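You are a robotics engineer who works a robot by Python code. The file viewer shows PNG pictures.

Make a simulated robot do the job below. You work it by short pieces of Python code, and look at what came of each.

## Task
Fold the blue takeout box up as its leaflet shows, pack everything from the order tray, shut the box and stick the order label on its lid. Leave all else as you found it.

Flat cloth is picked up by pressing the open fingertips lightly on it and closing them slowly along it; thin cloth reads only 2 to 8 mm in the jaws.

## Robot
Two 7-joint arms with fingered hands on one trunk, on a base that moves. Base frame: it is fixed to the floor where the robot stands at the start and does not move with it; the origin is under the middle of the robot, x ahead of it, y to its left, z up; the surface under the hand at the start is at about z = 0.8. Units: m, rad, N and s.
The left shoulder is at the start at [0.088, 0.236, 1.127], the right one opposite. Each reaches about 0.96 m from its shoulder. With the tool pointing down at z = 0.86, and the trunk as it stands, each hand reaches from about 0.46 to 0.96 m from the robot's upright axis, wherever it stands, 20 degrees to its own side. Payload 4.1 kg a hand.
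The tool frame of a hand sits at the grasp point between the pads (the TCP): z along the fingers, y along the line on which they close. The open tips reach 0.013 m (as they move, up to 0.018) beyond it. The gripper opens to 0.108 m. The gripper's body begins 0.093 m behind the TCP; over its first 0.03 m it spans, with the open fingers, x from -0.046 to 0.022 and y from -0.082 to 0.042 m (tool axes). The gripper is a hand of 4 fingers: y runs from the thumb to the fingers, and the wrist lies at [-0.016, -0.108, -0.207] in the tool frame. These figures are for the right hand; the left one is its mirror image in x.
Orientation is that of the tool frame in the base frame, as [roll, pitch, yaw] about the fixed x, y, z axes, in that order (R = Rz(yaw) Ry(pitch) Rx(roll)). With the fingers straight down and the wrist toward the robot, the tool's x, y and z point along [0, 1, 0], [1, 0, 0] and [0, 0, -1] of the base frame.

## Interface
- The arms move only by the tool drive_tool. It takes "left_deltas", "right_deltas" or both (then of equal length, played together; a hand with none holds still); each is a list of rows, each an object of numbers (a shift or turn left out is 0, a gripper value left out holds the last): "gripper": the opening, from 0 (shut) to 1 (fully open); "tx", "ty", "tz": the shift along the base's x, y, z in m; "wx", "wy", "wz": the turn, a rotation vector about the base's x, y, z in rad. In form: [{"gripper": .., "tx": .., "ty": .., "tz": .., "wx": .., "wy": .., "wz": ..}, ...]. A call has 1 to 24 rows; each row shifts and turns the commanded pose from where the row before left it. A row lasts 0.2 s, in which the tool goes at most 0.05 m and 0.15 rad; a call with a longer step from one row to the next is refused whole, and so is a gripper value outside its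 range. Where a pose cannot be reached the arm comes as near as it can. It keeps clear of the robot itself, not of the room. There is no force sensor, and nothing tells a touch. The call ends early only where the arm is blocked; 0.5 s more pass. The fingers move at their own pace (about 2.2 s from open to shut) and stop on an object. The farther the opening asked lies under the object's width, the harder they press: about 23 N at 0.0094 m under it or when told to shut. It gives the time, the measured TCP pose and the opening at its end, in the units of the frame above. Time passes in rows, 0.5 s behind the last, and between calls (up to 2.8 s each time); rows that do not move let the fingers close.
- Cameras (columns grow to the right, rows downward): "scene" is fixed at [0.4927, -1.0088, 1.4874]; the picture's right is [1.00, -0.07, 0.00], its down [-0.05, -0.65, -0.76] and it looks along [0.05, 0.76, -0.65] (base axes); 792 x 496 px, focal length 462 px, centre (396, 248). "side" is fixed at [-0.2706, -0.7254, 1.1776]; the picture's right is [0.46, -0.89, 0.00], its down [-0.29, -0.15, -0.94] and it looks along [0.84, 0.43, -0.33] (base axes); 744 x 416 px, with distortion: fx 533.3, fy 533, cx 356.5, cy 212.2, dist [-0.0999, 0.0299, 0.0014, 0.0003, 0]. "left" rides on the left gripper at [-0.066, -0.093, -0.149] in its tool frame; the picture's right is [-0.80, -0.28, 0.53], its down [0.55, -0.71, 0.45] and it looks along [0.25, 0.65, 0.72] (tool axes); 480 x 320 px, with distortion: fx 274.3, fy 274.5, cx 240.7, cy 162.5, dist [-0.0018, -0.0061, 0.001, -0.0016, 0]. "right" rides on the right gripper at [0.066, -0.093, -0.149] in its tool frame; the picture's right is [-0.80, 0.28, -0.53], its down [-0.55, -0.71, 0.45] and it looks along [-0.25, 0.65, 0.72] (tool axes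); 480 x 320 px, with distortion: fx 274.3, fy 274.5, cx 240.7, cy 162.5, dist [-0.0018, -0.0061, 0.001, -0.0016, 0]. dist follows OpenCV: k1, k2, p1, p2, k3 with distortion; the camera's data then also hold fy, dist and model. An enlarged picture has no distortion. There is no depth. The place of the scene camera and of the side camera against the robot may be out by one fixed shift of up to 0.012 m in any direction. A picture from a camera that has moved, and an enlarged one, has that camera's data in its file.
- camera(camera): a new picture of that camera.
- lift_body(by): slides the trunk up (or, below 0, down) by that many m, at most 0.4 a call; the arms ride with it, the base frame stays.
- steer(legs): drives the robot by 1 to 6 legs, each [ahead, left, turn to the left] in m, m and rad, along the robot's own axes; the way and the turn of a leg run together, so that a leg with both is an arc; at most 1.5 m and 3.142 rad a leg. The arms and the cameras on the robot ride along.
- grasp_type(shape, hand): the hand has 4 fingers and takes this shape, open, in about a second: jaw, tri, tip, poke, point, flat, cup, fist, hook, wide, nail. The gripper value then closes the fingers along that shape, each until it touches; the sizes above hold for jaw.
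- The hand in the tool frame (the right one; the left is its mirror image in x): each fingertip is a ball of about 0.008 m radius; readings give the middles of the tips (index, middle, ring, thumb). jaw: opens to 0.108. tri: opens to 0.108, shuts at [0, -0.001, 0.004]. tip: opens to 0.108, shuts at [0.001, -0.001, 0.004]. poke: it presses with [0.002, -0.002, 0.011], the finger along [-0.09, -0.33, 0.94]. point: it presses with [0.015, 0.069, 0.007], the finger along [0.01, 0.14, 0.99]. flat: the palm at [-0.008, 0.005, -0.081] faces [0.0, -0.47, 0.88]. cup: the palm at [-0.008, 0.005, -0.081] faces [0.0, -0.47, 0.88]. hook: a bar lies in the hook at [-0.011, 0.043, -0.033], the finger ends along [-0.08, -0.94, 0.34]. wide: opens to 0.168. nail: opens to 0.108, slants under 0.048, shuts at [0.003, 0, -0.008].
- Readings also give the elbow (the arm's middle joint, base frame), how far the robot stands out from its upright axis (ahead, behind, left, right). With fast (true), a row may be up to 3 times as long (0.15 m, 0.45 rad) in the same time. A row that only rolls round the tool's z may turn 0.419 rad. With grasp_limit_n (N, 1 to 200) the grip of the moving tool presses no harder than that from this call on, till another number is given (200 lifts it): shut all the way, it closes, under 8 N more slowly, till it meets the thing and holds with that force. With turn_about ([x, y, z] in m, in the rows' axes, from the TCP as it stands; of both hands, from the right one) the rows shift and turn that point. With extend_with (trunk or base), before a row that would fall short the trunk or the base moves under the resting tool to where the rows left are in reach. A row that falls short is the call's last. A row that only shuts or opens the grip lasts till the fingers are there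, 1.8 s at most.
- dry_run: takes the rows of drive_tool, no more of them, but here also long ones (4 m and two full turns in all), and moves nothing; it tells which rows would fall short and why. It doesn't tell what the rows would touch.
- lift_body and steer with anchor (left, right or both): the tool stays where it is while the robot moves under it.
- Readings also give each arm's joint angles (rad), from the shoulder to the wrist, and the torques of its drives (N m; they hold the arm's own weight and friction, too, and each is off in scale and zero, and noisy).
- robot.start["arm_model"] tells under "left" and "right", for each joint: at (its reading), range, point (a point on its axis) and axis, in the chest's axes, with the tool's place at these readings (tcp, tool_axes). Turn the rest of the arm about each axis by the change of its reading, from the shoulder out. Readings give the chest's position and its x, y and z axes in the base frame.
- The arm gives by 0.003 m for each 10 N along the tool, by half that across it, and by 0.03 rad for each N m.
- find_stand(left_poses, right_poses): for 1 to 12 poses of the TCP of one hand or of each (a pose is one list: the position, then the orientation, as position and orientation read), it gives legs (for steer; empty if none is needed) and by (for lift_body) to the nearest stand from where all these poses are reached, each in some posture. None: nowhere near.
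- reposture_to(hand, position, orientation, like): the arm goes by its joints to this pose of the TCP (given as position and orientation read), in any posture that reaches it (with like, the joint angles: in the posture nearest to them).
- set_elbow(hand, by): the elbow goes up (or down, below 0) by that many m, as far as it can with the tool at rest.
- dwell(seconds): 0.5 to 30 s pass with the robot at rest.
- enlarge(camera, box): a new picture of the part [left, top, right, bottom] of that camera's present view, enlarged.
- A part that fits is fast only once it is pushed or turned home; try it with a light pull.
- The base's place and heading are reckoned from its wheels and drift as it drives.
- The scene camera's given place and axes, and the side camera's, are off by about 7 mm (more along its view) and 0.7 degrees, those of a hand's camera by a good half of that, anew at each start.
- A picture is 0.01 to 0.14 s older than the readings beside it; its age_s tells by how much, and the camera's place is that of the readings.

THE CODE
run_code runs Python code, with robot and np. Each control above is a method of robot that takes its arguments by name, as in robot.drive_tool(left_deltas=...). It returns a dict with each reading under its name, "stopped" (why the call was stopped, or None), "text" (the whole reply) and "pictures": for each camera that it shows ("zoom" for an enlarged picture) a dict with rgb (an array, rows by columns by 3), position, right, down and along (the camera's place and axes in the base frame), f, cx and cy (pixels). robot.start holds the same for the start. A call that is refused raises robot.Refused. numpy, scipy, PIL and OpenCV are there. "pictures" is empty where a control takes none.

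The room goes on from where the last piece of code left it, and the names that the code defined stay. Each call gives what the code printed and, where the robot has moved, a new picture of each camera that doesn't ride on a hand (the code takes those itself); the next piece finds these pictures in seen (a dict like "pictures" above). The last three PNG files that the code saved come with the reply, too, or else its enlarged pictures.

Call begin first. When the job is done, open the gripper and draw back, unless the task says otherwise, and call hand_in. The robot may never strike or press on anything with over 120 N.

Request:
begin()

```text
The code runs in /workdir/runs/start0.
clock: 0.0
left_position: [0.5884, 0.2775, 1.0731]
left_orientation: [-3.14, 0.001, 1.571]
left_finger_gap: 0.1073
left_shape: jaw
left_fingertips: [[-0.0102, 0.0612, 0.0039], [0.0103, 0.0619, 0.0045], [0.0279, 0.062, 0.0005], [0.0072, -0.0603, 0.0016]]
left_joint angles: [0.963, 1.098, -0.386, 2.26, 1.138, -1.841, 1.061]
left_joint torques: [16.33, 11.43, 8.32, -0.35, -1.29, 0.47, 0.17]
left_elbow: [0.3304, 0.5296, 1.0763]
right_position: [0.5715, -0.2603, 0.9648]
right_orientation: [-3.14, 0.001, 1.571]
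right_finger_gap: 0.1078
right_shape: jaw
right_fingertips: [[0.0094, 0.0609, 0.004], [-0.0095, 0.0615, 0.0039], [-0.0275, 0.0618, 0.0001], [-0.0064, -0.0603, 0.0019]]
right_joint angles: [0.906, 1.262, -0.768, 2.389, 0.951, -1.506, 1.264]
right_joint torques: [17.9, 10.75, 9.02, 0.63, -1.57, 0.32, 0.06]
right_elbow: [0.2864, -0.5644, 1.0929]
trunk travel left (down, up): [-0.625, 0.315]
robot x, y, heading: [-0.0003, 0.0012, 0.0]
stands out: [0.671, 0.289, 0.609, 0.634]
chest position: [0.0048, -0.001, 1.1178]
chest axes: [[1.0, 0.0, -0.0037], [0.0, 1.0, 0.0001], [0.0037, -0.0001, 1.0]]
at 0 s; pictures: scene, side
```

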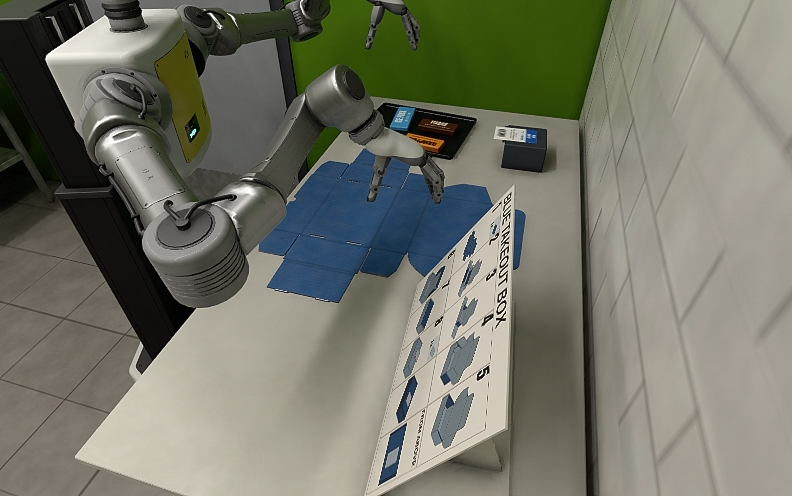

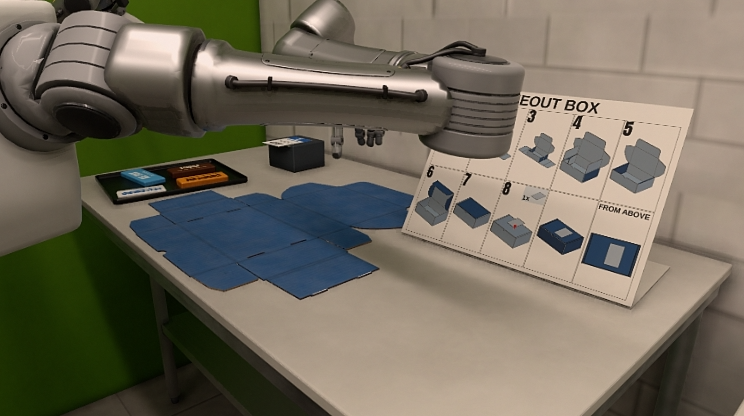

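```python
from PIL import Image
import cv2, json
def save(p,name,scale=1):
    im=Image.fromarray(np.asarray(p['rgb']).astype(np.uint8))
    if scale!=1: im=im.resize((int(im.width*scale),int(im.height*scale)),Image.LANCZOS)
    im.save(name)
print(robot.start.keys())
print(json.dumps(robot.start['arm_model'],default=lambda x:x.tolist()))
r=robot.enlarge(camera='side',box=[400,80,700,320]); save(r['pictures']['zoom'],'a.png'); print(r['text'])
r=robot.camera(camera='left'); save(r['pictures']['left'],'b.png',2)
r=robot.camera(camera='right'); save(r['pictures']['right'],'c.png',2)
print({k:v for k,v in r['pictures']['right'].items() if k!='rgb'})
```

```text
dict_keys(['stopped', 'text', 'clock', 'left_position', 'left_orientation', 'left_finger_gap', 'left_shape', 'left_fingertips', 'left_joint angles', 'left_joint torques', 'left_elbow', 'right_position', 'right_orientation', 'right_finger_gap', 'right_shape', 'right_fingertips', 'right_joint angles', 'right_joint torques', 'right_elbow', 'trunk travel left (down, up)', 'robot x, y, heading', 'stands out', 'chest position', 'chest axes', 'pictures', 'arm_model'])
{"left": {"at": [0.96325, 1.09694, -0.38519, 2.26055, 1.13726, -1.84062, 1.06186], "range": [[-1.15192, 2.96706], [-0.40143, 2.56563], [-2.56563, 2.56563], [0.03491, 2.51327], [-2.86234, 2.86234], [-2.00713, 2.00713], [-3.00197, 3.00197]], "point": [[0.0658, 0.1657, 0.0005], [0.0836, 0.2366, 0.0095], [0.1496, 0.3286, -0.0097], [0.3272, 0.5298, -0.0387], [0.3785, 0.4517, 0.0198], [0.4711, 0.2945, 0.1659], [0.5045, 0.2945, 0.1222]], "axis": [[0.0011, -0.9554, -0.2954], [0.5679, -0.2426, 0.7865], [-0.5744, -0.8012, 0.1677], [0.333, -0.4158, -0.8463], [-0.2113, 0.8418, -0.4967], [-0.694, -0.487, -0.5302], [-0.607, -0.0001, 0.7947]], "slides": [false, false, false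, false, false, false, false], "tcp": [0.5807, 0.2783, -0.0404], "tool_axes": [[0.0001, 1.0, 0.0002], [1.0, -0.0001, 0.0065], [0.0065, 0.0002, -1.0]]}, "right": {"at": [0.90635, 1.26135, -0.7676, 2.38988, 0.95103, -1.50552, 1.26449], "range": [[-1.15192, 2.96706], [-0.40143, 2.56563], [-2.56563, 2.56563], [0.03491, 2.51327], [-2.86234, 2.86234], [-2.00713, 2.00713], [-3.00197, 3.00197]], "point": [[0.0658, -0.1656, 0.0006], [0.0829, -0.2367, 0.0086], [0.1347, -0.3386, -0.0021], [0.2837, -0.5626, -0.0242], [0.3435, -0.471, -0.0103], [0.4556, -0.2771, 0.0568], [0.489, -0.2771, 0.013]], "axis": [[-0.0011, -0.9553, 0.2956], [-0.6137, -0.2327, -0.7544], [0.4511, -0.8876, -0.0931], [-0.04, -0.1244, 0.9914], [0.2793, 0.9513, 0.1306], [0.7577, -0.3019, 0.5786], [0.6068, -0.0005, -0.7949]], "slides": [false, false, false, false, false, false, false], "tcp": [0.5651, -0.261, -0.1495], "tool_axes": [[0.0006, 1.0, -0.0002], [1.0, -0.0006, 0.0062], [0.0062, -0.0002, -1.0]]}}
1.66 times; it has an f, cx and cy of its own
{'position': array([ 0.4802, -0.1964,  1.1123]), 'right': array([ 0.2846, -0.7971,  0.5326]), 'down': array([-0.7065, -0.5499, -0.4454]), 'along': array([ 0.648 , -0.2495, -0.7197]), 'f': 274.3, 'cx': 240.7, 'cy': 162.5, 'fy': 274.5, 'dist': array([-0.0018, -0.0061,  0.001 , -0.0016,  0.    ]), 'model': 'radial', 'age_s': 0.117}
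at 0 s; pictures: a.png, b.png, c.png
```

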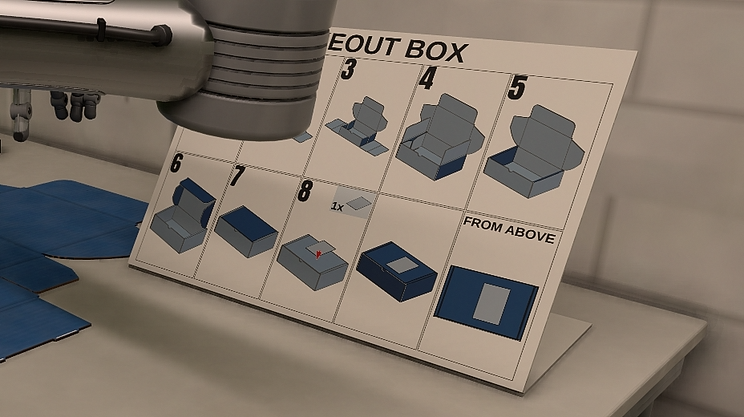

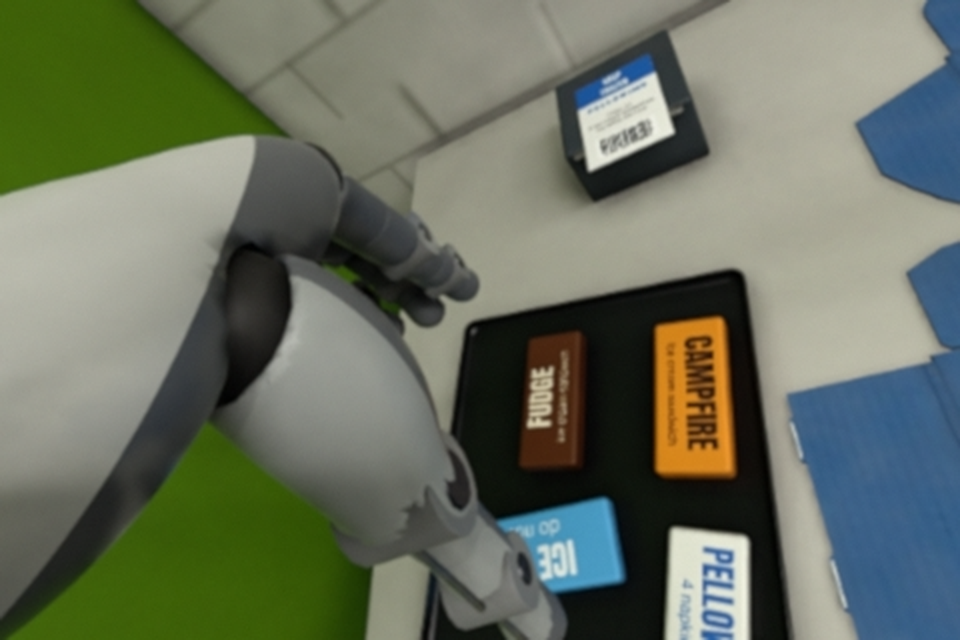

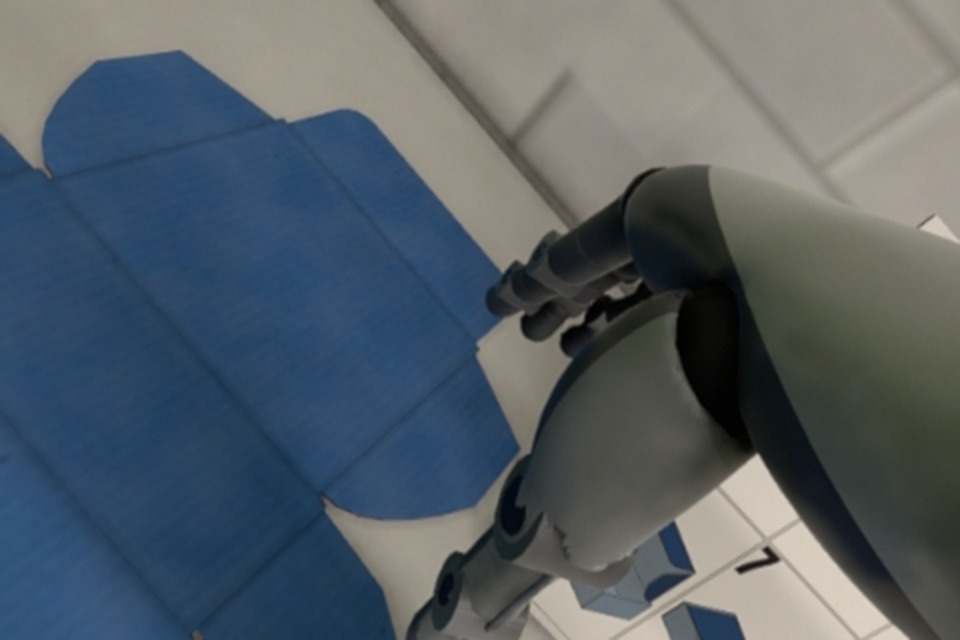

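```python
r=robot.lift_body(by=0.25); print(r['text'])
r=robot.enlarge(camera='side',box=[420,85,570,185]); save(r['pictures']['zoom'],'a.png',1.5)
r=robot.enlarge(camera='side',box=[540,95,700,205]); save(r['pictures']['zoom'],'b.png',1.5)
r=robot.enlarge(camera='side',box=[400,170,560,270]); save(r['pictures']['zoom'],'c.png',1.5)
```

```text
clock: 3.7
left_position: [0.5893, 0.2791, 1.3221]
left_orientation: [-3.14, 0.001, 1.571]
left_finger_gap: 0.1073
left_shape: jaw
left_fingertips: [[-0.0102, 0.0612, 0.0039], [0.0103, 0.0619, 0.0045], [0.0279, 0.062, 0.0005], [0.0072, -0.0603, 0.0016]]
left_joint angles: [0.963, 1.096, -0.38, 2.26, 1.14, -1.845, 1.061]
left_joint torques: [16.19, 12.07, 8.7, -0.48, -1.27, 0.32, 0.25]
left_elbow: [0.3313, 0.5308, 1.3243]
right_position: [0.5733, -0.2628, 1.2131]
right_orientation: [-3.138, 0.001, 1.571]
right_finger_gap: 0.1078
right_shape: jaw
right_fingertips: [[0.0094, 0.0609, 0.004], [-0.0095, 0.0615, 0.0039], [-0.0275, 0.0618, 0.0001], [-0.0064, -0.0603, 0.0019]]
right_joint angles: [0.906, 1.262, -0.763, 2.391, 0.955, -1.508, 1.264]
right_joint torques: [18.39, 11.13, 9.24, 1.02, -1.48, 0.26, 0.09]
right_elbow: [0.2872, -0.5631, 1.3416]
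trunk travel left (down, up): [-0.875, 0.065]
robot x, y, heading: [-0.0003, 0.0012, 0.0]
stands out: [0.671, 0.289, 0.609, 0.634]
chest position: [0.0058, 0.0005, 1.3662]
chest axes: [[1.0, 0.0, -0.004], [0.0, 1.0, 0.0001], [0.004, -0.0001, 1.0]]
at 4 s; pictures: scene, side, a.png, b.png, c.png
```

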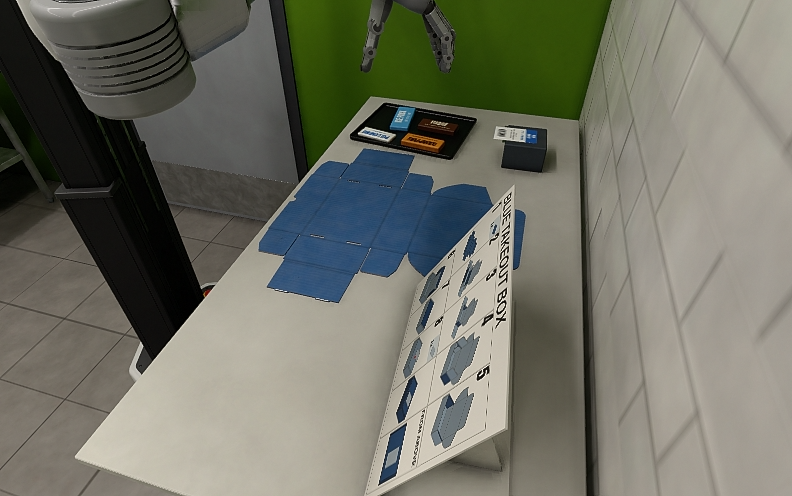

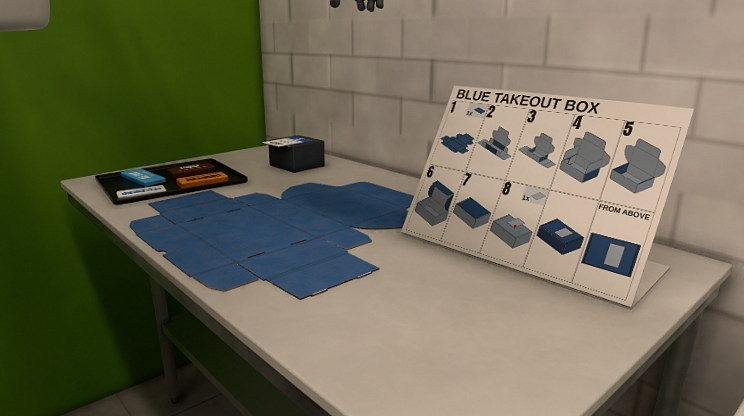

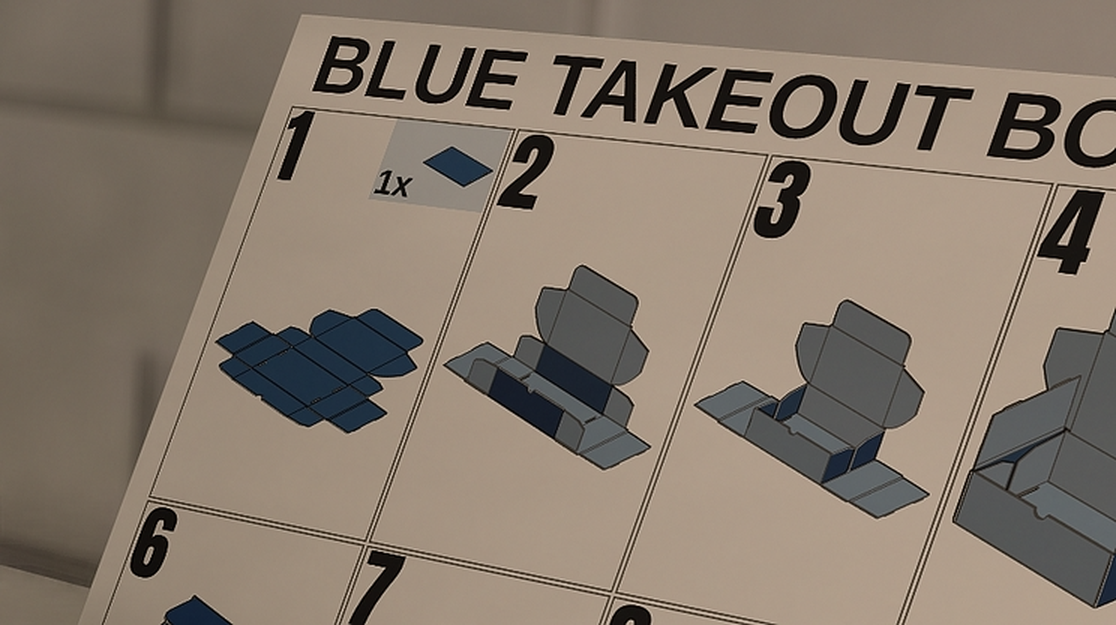

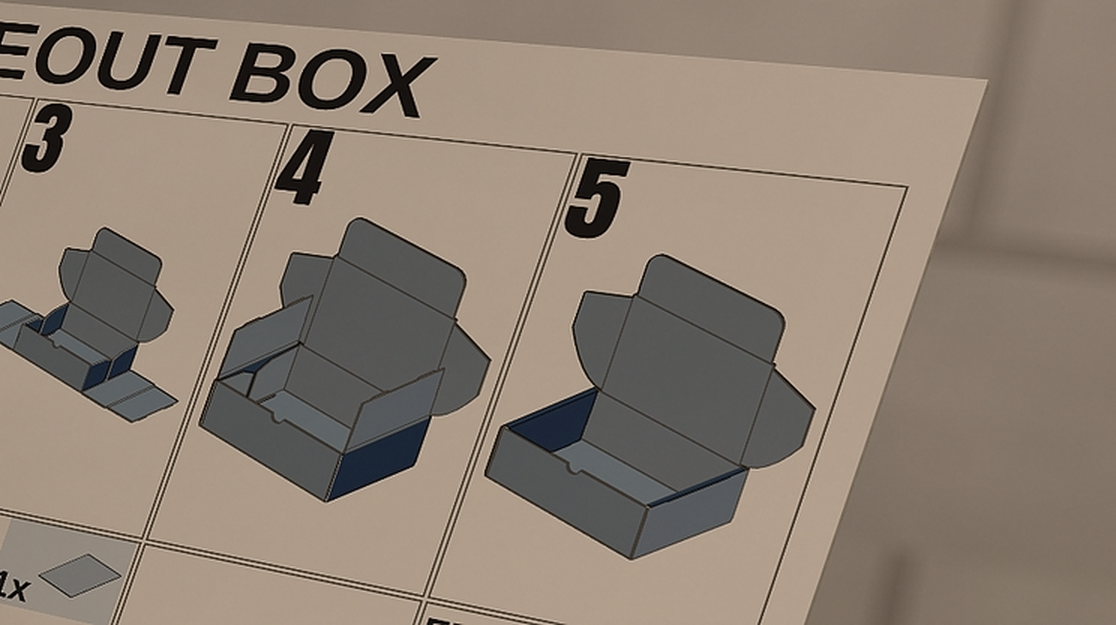

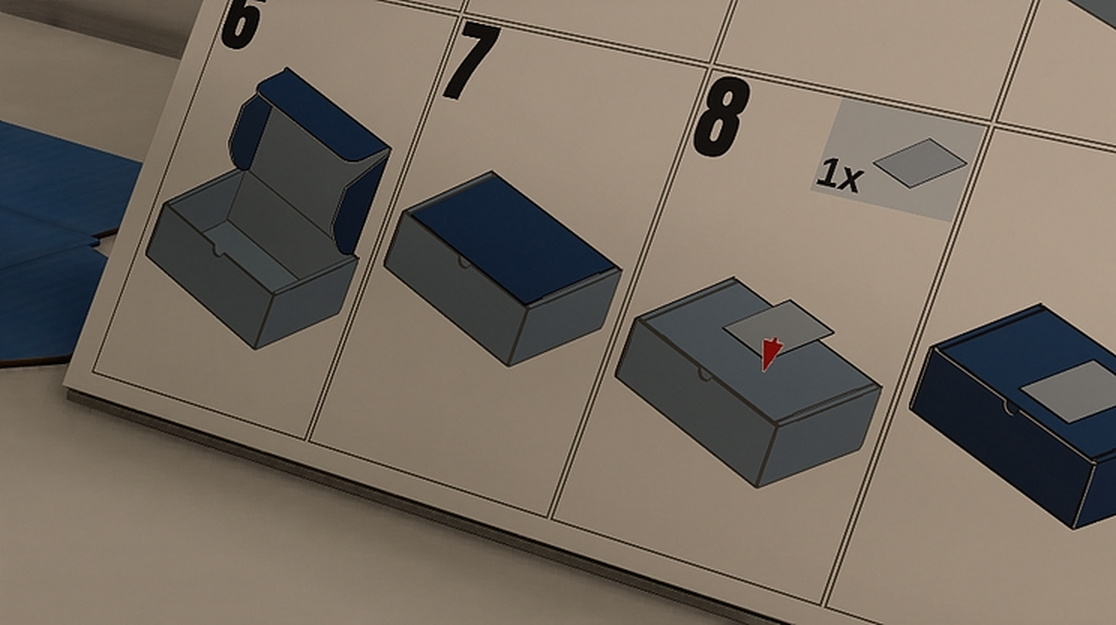

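```python
r=robot.enlarge(camera='side',box=[520,195,660,290]); save(r['pictures']['zoom'],'a.png',1.5)
r=robot.enlarge(camera='scene',box=[240,130,540,318]); save(r['pictures']['zoom'],'b.png',1.5); zs=r['pictures']['zoom']
r=robot.enlarge(camera='side',box=[110,160,430,320]); save(r['pictures']['zoom'],'c.png',1.5); zd=r['pictures']['zoom']
for z in (zs,zd): print({k:v for k,v in z.items() if k!='rgb'}, z['rgb'].shape)
```

```text
{'position': array([ 0.4927, -1.0088,  1.4874]), 'right': array([ 0.9974, -0.0719,  0.    ]), 'down': array([-0.0467, -0.6485, -0.7598]), 'along': array([ 0.0546,  0.7578, -0.6502]), 'f': 1218.2, 'cx': 411.8, 'cy': 311.3, 'age_s': 0.122} (496, 792, 3)
{'position': array([-0.2706, -0.7254,  1.1776]), 'right': array([ 0.4596, -0.8881,  0.    ]), 'down': array([-0.2913, -0.1508, -0.9447]), 'along': array([ 0.839 ,  0.4341, -0.328 ]), 'f': 1214.8, 'cx': 575.5, 'cy': 143.7, 'age_s': 0.127} (417, 744, 3)
at 4 s; pictures: a.png, b.png, c.png
```

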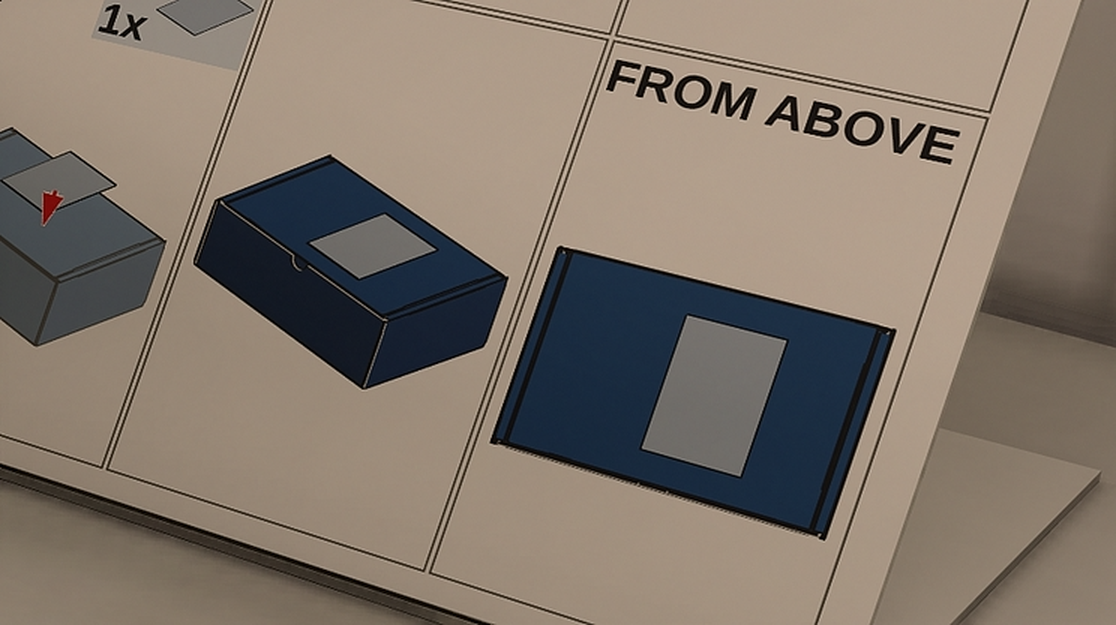

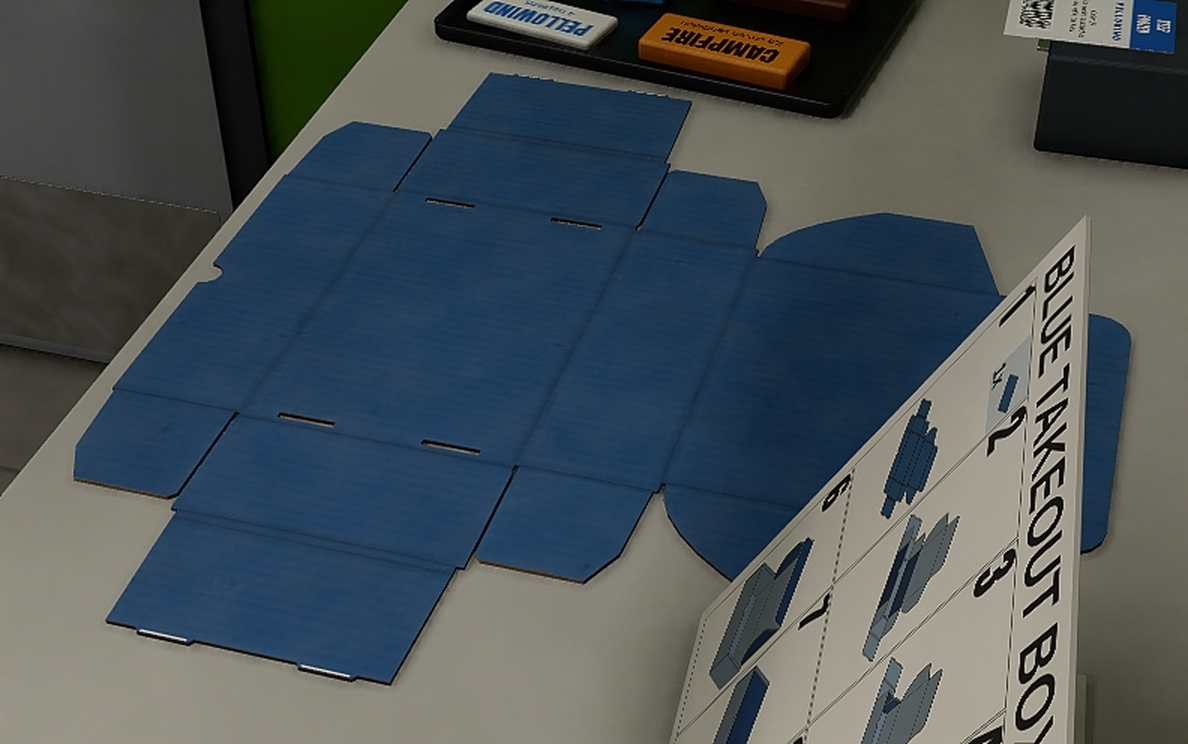

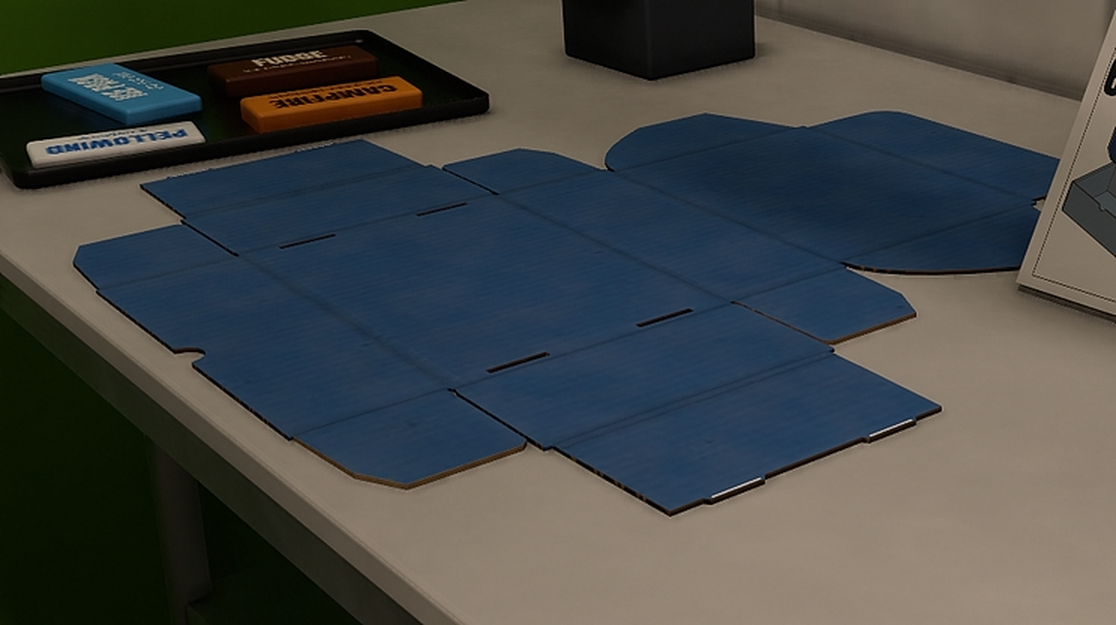

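```python
from scipy.spatial.transform import Rotation as Rot
def K(p): return np.array([[p['f'],0,p['cx']],[0,p.get('fy',p['f']),p['cy']],[0,0,1.]])
def CR(p): return np.array([p['right'],p['down'],p['along']],float)
def ray(p,u,v):
    d=np.asarray(p.get('dist',np.zeros(5)),float)
    n=cv2.undistortPoints(np.array([[[u,v]]],float),K(p),d)[0,0]
    w=CR(p).T@np.array([n[0],n[1],1.]); return np.asarray(p['position'],float),w/np.linalg.norm(w)
def hit(p,u,v,z):
    o,w=ray(p,u,v); return o+w*(z-o[2])/w[2]
def proj(p,P):
    P=np.asarray(P,float).reshape(-1,3)
    c=(P-np.asarray(p['position']))@CR(p).T
    x=c[:,0]/c[:,2];y=c[:,1]/c[:,2]
    k1,k2,p1,p2,k3=np.asarray(p.get('dist',np.zeros(5)),float)
    r2=x*x+y*y; s=1+k1*r2+k2*r2*r2+k3*r2**3
    xd=x*s+2*p1*x*y+p2*(r2+2*x*x); yd=y*s+p1*(r2+2*y*y)+2*p2*x*y
    o=np.stack([p['f']*xd+p['cx'],p.get('fy',p['f'])*yd+p['cy']],1)
    o[(c[:,2]<0.01)|(r2>4)]=-1e4
    return o
def tri(*obs):
    A=np.zeros((3,3));b=np.zeros(3);L=[]
    for p,u,v in obs:
        o,w=ray(p,u,v);M=np.eye(3)-np.outer(w,w);A+=M;b+=M@o;L.append((M,o))
    X=np.linalg.solve(A,b); return X,[round(float(np.linalg.norm(M@(X-o))),4) for M,o in L]
def ortho(p,z,x0,x1,y0,y1,res=0.0006,grid=0.05):
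    ys=np.arange(y1,y0,-res);xs=np.arange(x1,x0,-res)
    X,Y=np.meshgrid(xs,ys,indexing='ij')
    uv=proj(p,np.stack([X.ravel(),Y.ravel(),np.full(X.size,z)],1)).astype(np.float32)
    im=cv2.remap(np.asarray(p['rgb']).astype(np.uint8),uv[:,0].reshape(X.shape),uv[:,1].reshape(X.shape),cv2.INTER_CUBIC)
    im=np.ascontiguousarray(im)
    if grid:
        for x in np.arange(np.ceil(x0/grid)*grid,x1,grid):
            for y in np.arange(np.ceil(y0/grid)*grid,y1,grid):
                cv2.drawMarker(im,(int(round((y1-y)/res)),int(round((x1-x)/res))),(255,255,0),cv2.MARKER_CROSS,7,1)
            cv2.putText(im,'%.2f'%x,(2,int((x1-x)/res)),0,0.45,(255,80,80),1)
        for y in np.arange(np.ceil(y0/grid)*grid,y1,grid):
            cv2.putText(im,'%.2f'%y,(int((y1-y)/res)-15,12),0,0.45,(255,80,80),1)
    return im
prs=[((107,622),(670,513)),((391,682),(941,408)),((490,73),(141,185)),((691,100),(362,140)),((585,580),(916,314)),((75,478),(408,485)),((237,412),(451,389)),((516,465),(733,302)),((396,191),(238,255)),((639,228),(497,194)),((886,212),(705,113))]
for a,b in prs:
    X,e=tri((zs,a[0]/1.5,a[1]/1.5),(zd,b[0]/1.5,b[1]/1.5)); print(X.round(4),e)
Image.fromarray(ortho(zs,0.803,0.2,0.85,-0.35,0.35)).save('a.png')
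Image.fromarray(ortho(zd,0.803,0.2,0.85,-0.35,0.35)).save('b.png')
```

```text
[ 0.2822 -0.346   0.8232] [0.0064, 0.0064]
[ 0.4261 -0.3996  0.8231] [0.008, 0.008]
[0.4878 0.1864 0.8296] [0.0122, 0.0122]
[0.6294 0.1333 0.8298] [0.0136, 0.0136]
[ 0.5247 -0.3383  0.824 ] [0.0095, 0.0095]
[ 0.2505 -0.2357  0.825 ] [0.0072, 0.0072]
[ 0.335  -0.188   0.8263] [0.0088, 0.0088]
[ 0.4922 -0.2467  0.8258] [0.0096, 0.0096]
[0.4219 0.036  0.8282] [0.0103, 0.0103]
[ 0.5792 -0.0219  0.8278] [0.0116, 0.0116]
[ 0.7281 -0.0766  0.8575] [0.0205, 0.0205]
at 4 s; pictures: a.png, b.png
```

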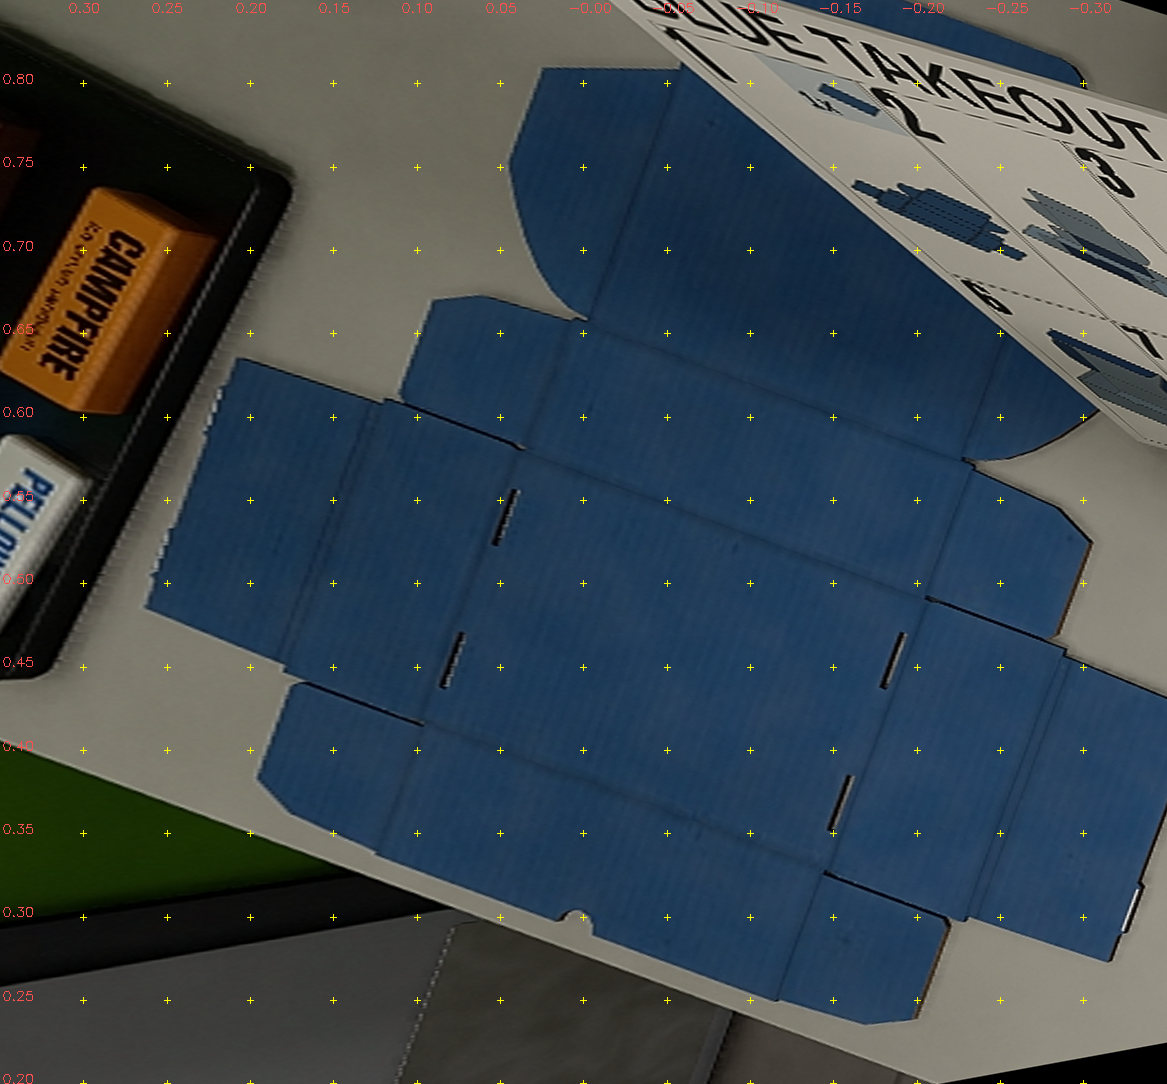

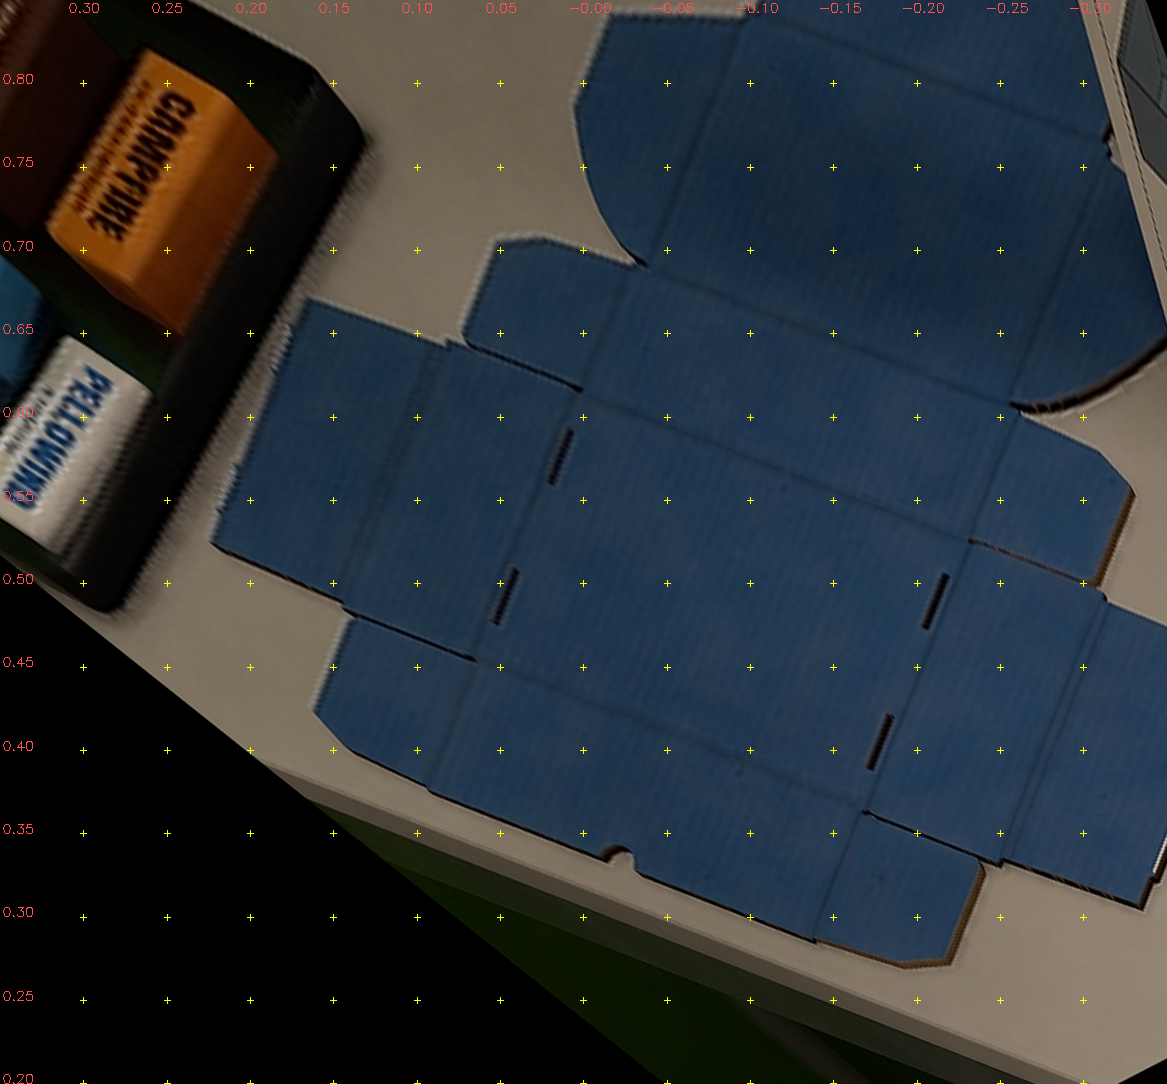

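```python
r=robot.steer(legs=[[-0.12,0.125,0],[0,0,-0.35]]); print(r['text'])
r=robot.camera(camera='left'); save(r['pictures']['left'],'b.png',2)
r=robot.camera(camera='right'); save(r['pictures']['right'],'c.png',2)
```

```text
clock: 6.9
left_position: [0.5286, 0.1814, 1.3234]
left_orientation: [-3.14, 0.001, 1.21]
left_finger_gap: 0.1073
left_shape: jaw
left_fingertips: [[-0.0102, 0.0612, 0.0039], [0.0103, 0.0619, 0.0045], [0.0279, 0.062, 0.0005], [0.0072, -0.0603, 0.0016]]
left_joint angles: [0.965, 1.096, -0.38, 2.262, 1.141, -1.847, 1.061]
left_joint torques: [15.92, 11.65, 7.76, -0.75, -1.43, 0.53, 0.12]
left_elbow: [0.3746, 0.5056, 1.3294]
right_position: [0.3233, -0.3182, 1.214]
right_orientation: [-3.139, 0.001, 1.211]
right_finger_gap: 0.1078
right_shape: jaw
right_fingertips: [[0.0094, 0.0609, 0.004], [-0.0095, 0.0615, 0.0039], [-0.0275, 0.0618, 0.0001], [-0.0064, -0.0603, 0.0019]]
right_joint angles: [0.908, 1.262, -0.763, 2.391, 0.956, -1.51, 1.264]
right_joint torques: [17.79, 10.67, 8.88, 0.42, -1.6, 0.35, -0.01]
right_elbow: [-0.0474, -0.5018, 1.3393]
trunk travel left (down, up): [-0.874, 0.066]
robot x, y, heading: [-0.1203, 0.1294, -0.365]
stands out: [0.67, 0.289, 0.609, 0.634]
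chest position: [-0.1159, 0.1237, 1.3657]
chest axes: [[0.9363, -0.3513, -0.0036], [0.3513, 0.9363, 0.0001], [0.0033, -0.0014, 1.0]]
at 7 s; pictures: scene, side, b.png, c.png
```

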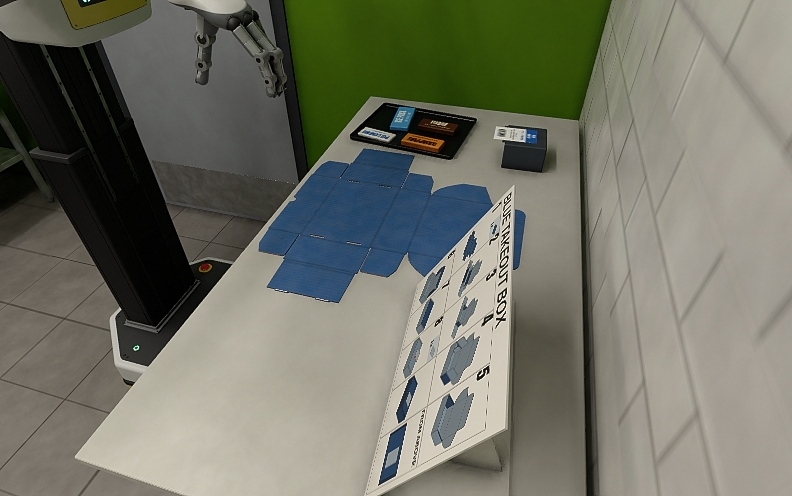

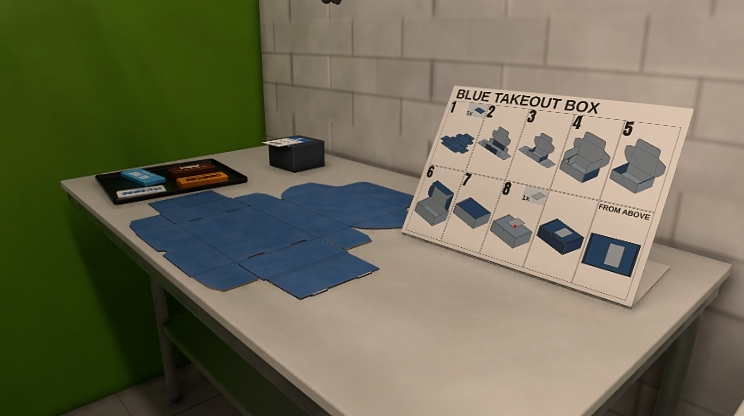

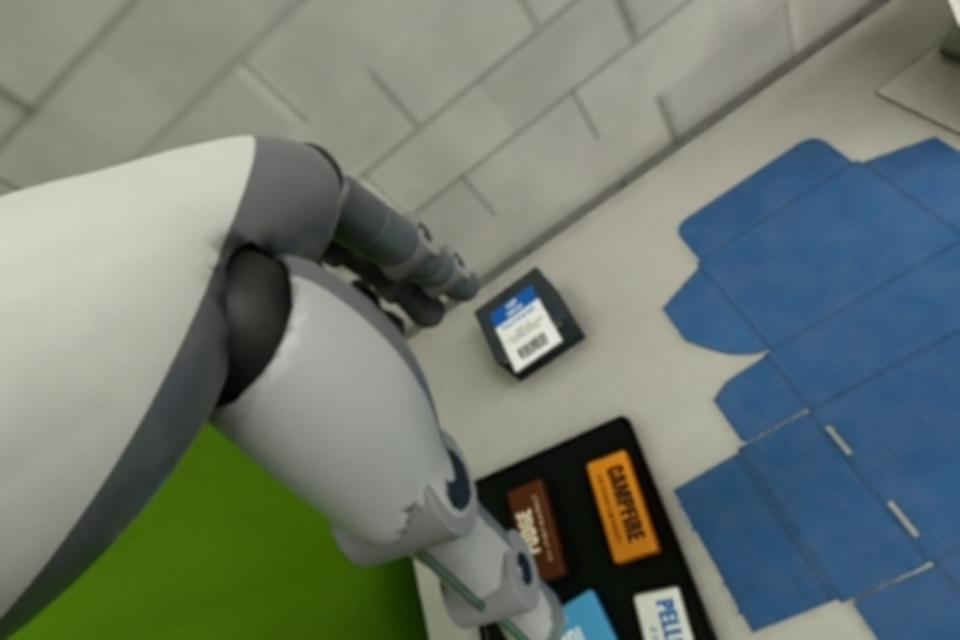

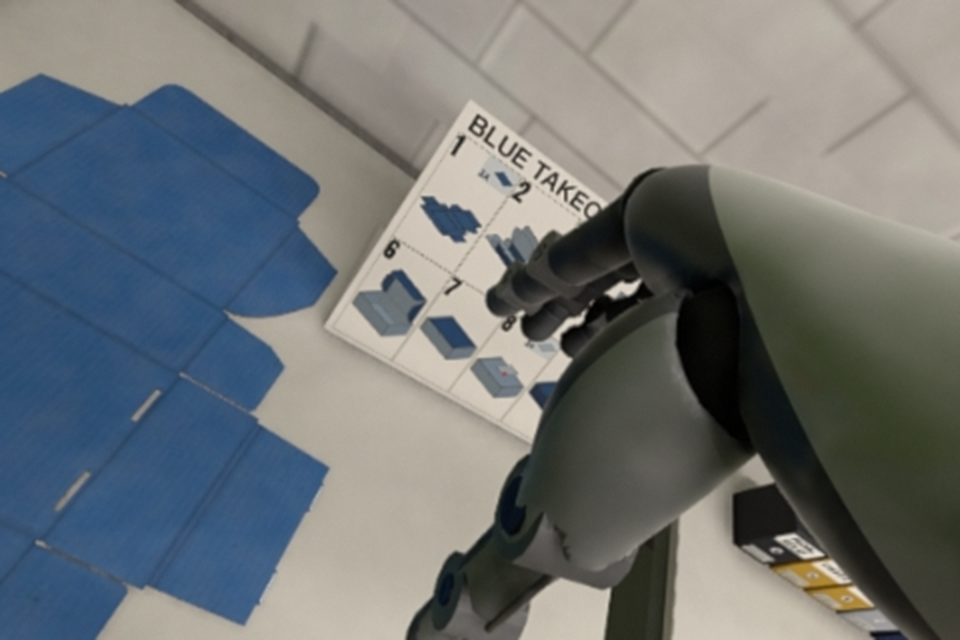

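```python
TH=-0.355
RW=Rot.from_euler('z',TH).as_matrix()   # W -> base
np.set_printoptions(precision=4,suppress=True,linewidth=160)
S={}   # last readings
CMD={}
def upd(r):
    for k,v in r.items():
        if k not in('pictures','text'): S[k]=v
    return r
def meas(h):
    return RW.T@np.array(S[h+'_position']), RW.T@Rot.from_euler('xyz',S[h+'_orientation']).as_matrix()
def sync(hs=('left','right')):
    for h in hs: CMD[h]=meas(h)
def camW(p):
    q=dict(p)
    for k in('position','right','down','along'): q[k]=RW.T@np.asarray(p[k],float)
    return q
def rv(v,deg=None):
    v=np.array(v,float)
    if deg is not None: v=v/np.linalg.norm(v)*np.radians(deg)
    return Rot.from_rotvec(v).as_matrix()
RX=lambda d:rv([1,0,0],d); RY=lambda d:rv([0,1,0],d); RZ=lambda d:rv([0,0,1],d)
DOWN=np.array([[0,1,0],[1,0,0],[0,0,-1.]]).T
def ang(A,B): return np.linalg.norm(Rot.from_matrix(B@A.T).as_rotvec())
def mkrows(h,poses,start=None):
    p0,R0=start or CMD[h]; rows=[]
    for q in poses:
        p,R=q[0],q[1]
        d=RW@(np.asarray(p)-p0); w=RW@Rot.from_matrix(R@R0.T).as_rotvec()
        row=dict(tx=float(d[0]),ty=float(d[1]),tz=float(d[2]),wx=float(w[0]),wy=float(w[1]),wz=float(w[2]))
        if len(q)>2 and q[2] is not None: row['gripper']=float(q[2])
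        rows.append(row); p0,R0=np.asarray(p,float),R
    return rows
def interp(a,b,n):
    w=Rot.from_matrix(b[1]@a[1].T).as_rotvec()
    return [(a[0]+(np.asarray(b[0])-a[0])*t,rv(w*t)@a[1]) for t in np.arange(1,n+1)/n]
def nsteps(a,b,v,w): return max(1,int(np.ceil(max(np.linalg.norm(np.asarray(b[0])-a[0])/v,ang(a[1],b[1])/w)-1e-6)))
def show(h):
    p,R=meas(h); c=CMD[h]
    print(h,'p',p,'err mm',((p-c[0])*1000).round(1),'aerr',np.degrees(Rot.from_matrix(R@c[1].T).as_rotvec()).round(1),'gap',S[h+'_finger_gap'],'q',np.round(S[h+'_joint angles'],2),'elb',(RW.T@np.array(S[h+'_elbow'])).round(3))
def play(L=None,R=None,quiet=False,**kw):
    P={h:list(x) for h,x in(('left',L),('right',R)) if x}
    n=max(len(x) for x in P.values())
    for h in P: P[h]+=[P[h][-1][:2]]*(n-len(P[h]))
    for i in range(0,n,24):
        args={h+'_deltas':mkrows(h,P[h][i:i+24]) for h in P}
        r=upd(robot.drive_tool(**args,**kw))
        for h in P: CMD[h]=(np.array(P[h][i:i+24][-1][0],float),P[h][i:i+24][-1][1])
        if r['stopped']:
            print('STOPPED',r['stopped'])
            for h in P: show(h)
            sync(P.keys()); raise RuntimeError('stopped')
    if not quiet:
        for h in P: show(h)
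    return r
def go(L=None,R=None,v=0.04,w=0.13,gl=None,gr=None,**kw):
    T={}
    for h,t in(('left',L),('right',R)):
        if t is None: continue
        if not isinstance(t,tuple): t=(t,None)
        T[h]=(CMD[h][0] if t[0] is None else np.array(t[0],float),CMD[h][1] if t[1] is None else t[1])
    n=max(nsteps(CMD[h],T[h],v,w) for h in T)
    P={h:interp(CMD[h],T[h],n) for h in T}
    for h,g in(('left',gl),('right',gr)):
        if g is not None and h in P: P[h][0]=P[h][0]+(g,)
    return play(P.get('left'),P.get('right'),**kw)
def grip(h,g,**kw):
    c=CMD[h]; return play(**{('L' if h=='left' else 'R'):[(c[0],c[1],g)]},**kw)
def dry(h,poses):
    r=robot.dry_run(**{h+'_deltas':mkrows(h,poses)}); print(r['text']); return r
def shape(h,s):
    upd(robot.grasp_type(shape=s,hand=h)); print(h,s,S[h+'_fingertips'],S[h+'_finger_gap'])
def cam(c):
    r=robot.camera(camera=c); p=camW(r['pictures'][c]); p['name']=c
    if c in('left','right'): p['tool']=meas(c)
    return p
upd(r) if 'left_position' in r else None
print(r.keys())
r=upd(robot.dwell(seconds=0.5)); sync(); show('left'); show('right'); print(RW.T@np.array(S['chest position']))
r=upd(robot.lift_body(by=-0.12)); sync(); show('left'); show('right')
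dry('left',[(np.array([0.42,0.22,1.08]),RY(20)@DOWN)])
dry('right',[(np.array([0.42,-0.06,1.08]),RY(20)@DOWN)])
```

```text
dict_keys(['stopped', 'text', 'taken', 'pictures'])
left p [0.4329 0.3539 1.3233] err mm [0. 0. 0.] aerr [0. 0. 0.] gap 0.1073 q [ 0.96  1.1  -0.38  2.26  1.14 -1.85  1.06] elb [0.176 0.604 1.329]
right p [ 0.4141 -0.1858  1.2138] err mm [0. 0. 0.] aerr [0. 0. 0.] gap 0.1078 q [ 0.91  1.26 -0.76  2.39  0.96 -1.51  1.26] elb [ 0.13  -0.483  1.34 ]
[-0.1514  0.0757  1.3657]
left p [0.4325 0.3543 1.2042] err mm [0. 0. 0.] aerr [0. 0. 0.] gap 0.1073 q [ 0.97  1.1  -0.38  2.26  1.15 -1.85  1.06] elb [0.176 0.607 1.208]
right p [ 0.4145 -0.187   1.0946] err mm [0. 0. 0.] aerr [0. 0. 0.] gap 0.1078 q [ 0.91  1.26 -0.76  2.39  0.96 -1.51  1.26] elb [ 0.129 -0.485  1.222]
every row is in reach
left fingertips at the last pose, as now bent (base frame): [[0.518, 0.032, 1.055], [0.526, 0.05, 1.055], [0.533, 0.066, 1.058], [0.417, 0.087, 1.099]]
every row is in reach
right fingertips at the last pose, as now bent (base frame): [[0.428, -0.212, 1.056], [0.422, -0.23, 1.055], [0.417, -0.247, 1.059], [0.315, -0.187, 1.099]]
at 10 s; pictures: scene, side
```

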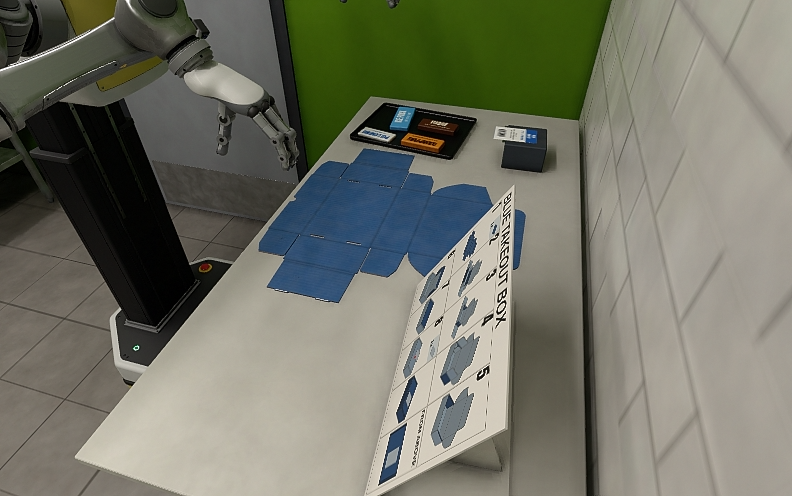

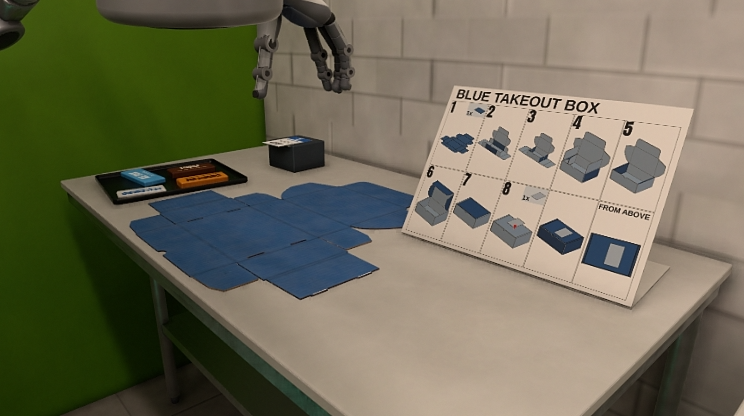

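```python
CAL=[]
def MIR(p,R,y0=0.08):
    M=np.diag([1,-1,1.]); Mx=np.diag([-1,1,1.])
    return np.array([p[0],2*y0-p[1],p[2]]), M@R@Mx
poses=[(np.array([0.42,-0.10,1.06]),RY(28)@DOWN),(np.array([0.42,-0.10,1.00]),RZ(55)@RY(10)@DOWN),(np.array([0.52,-0.06,1.02]),RZ(25)@RY(28)@DOWN)]
for ps in poses:
    go(L=MIR(*ps),R=ps)
    upd(robot.dwell(seconds=0.5))
    CAL.append(cam('left')); CAL.append(cam('right'))
def tile(ps,name,nc=2,scale=1):
    ims=[np.asarray(p['rgb'] if isinstance(p,dict) else p).astype(np.uint8) for p in ps]
    ims=[cv2.resize(i,None,fx=scale,fy=scale,interpolation=cv2.INTER_CUBIC) for i in ims]
    H=max(i.shape[0] for i in ims);Wd=max(i.shape[1] for i in ims)
    nr=(len(ims)+nc-1)//nc; o=np.zeros((nr*H,nc*Wd,3),np.uint8)
    for k,i in enumerate(ims): o[k//nc*H:k//nc*H+i.shape[0],k%nc*Wd:k%nc*Wd+i.shape[1]]=i
    Image.fromarray(o).save(name)
tile(CAL,'a.png',2,1.3)
```

```text
left p [0.4194 0.2614 1.0584] err mm [-0.6  1.4 -1.6] aerr [ 0.2 -0.1  0.1] gap 0.1073 q [ 1.14  0.97 -0.88  2.05  1.39 -1.75  1.24] elb [0.228 0.557 1.213]
right p [ 0.4193 -0.1002  1.0604] err mm [-0.7 -0.2  0.4] aerr [ 0.1 -0.2  0. ] gap 0.1078 q [ 1.15  0.94 -0.87  2.04  1.38 -1.76  1.24] elb [ 0.232 -0.394  1.21 ]
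left p [0.4186 0.2592 0.9988] err mm [-1.4 -0.8 -1.2] aerr [ 0.1 -0.1  0.2] gap 0.1073 q [ 0.92  1.05 -0.84  2.15  1.29 -1.28  0.25] elb [0.178 0.592 1.166]
right p [ 0.4168 -0.0988  1.0009] err mm [-3.2  1.2  0.9] aerr [ 0.1 -0.1  0.1] gap 0.1078 q [ 0.92  1.03 -0.83  2.15  1.28 -1.29  0.26] elb [ 0.182 -0.439  1.166]
left p [0.5187 0.2171 1.0172] err mm [-1.3 -2.9 -2.8] aerr [ 0.1  0.2 -0.2] gap 0.1073 q [ 1.23  0.73 -0.98  1.61  1.31 -1.61  0.62] elb [0.28  0.471 1.196]
right p [ 0.5175 -0.059   1.0204] err mm [-2.5  1.   0.4] aerr [0.  0.5 0.1] gap 0.1078 q [ 1.24  0.71 -0.98  1.6   1.31 -1.63  0.62] elb [ 0.278 -0.312  1.199]
at 17 s; pictures: scene, side, a.png
```

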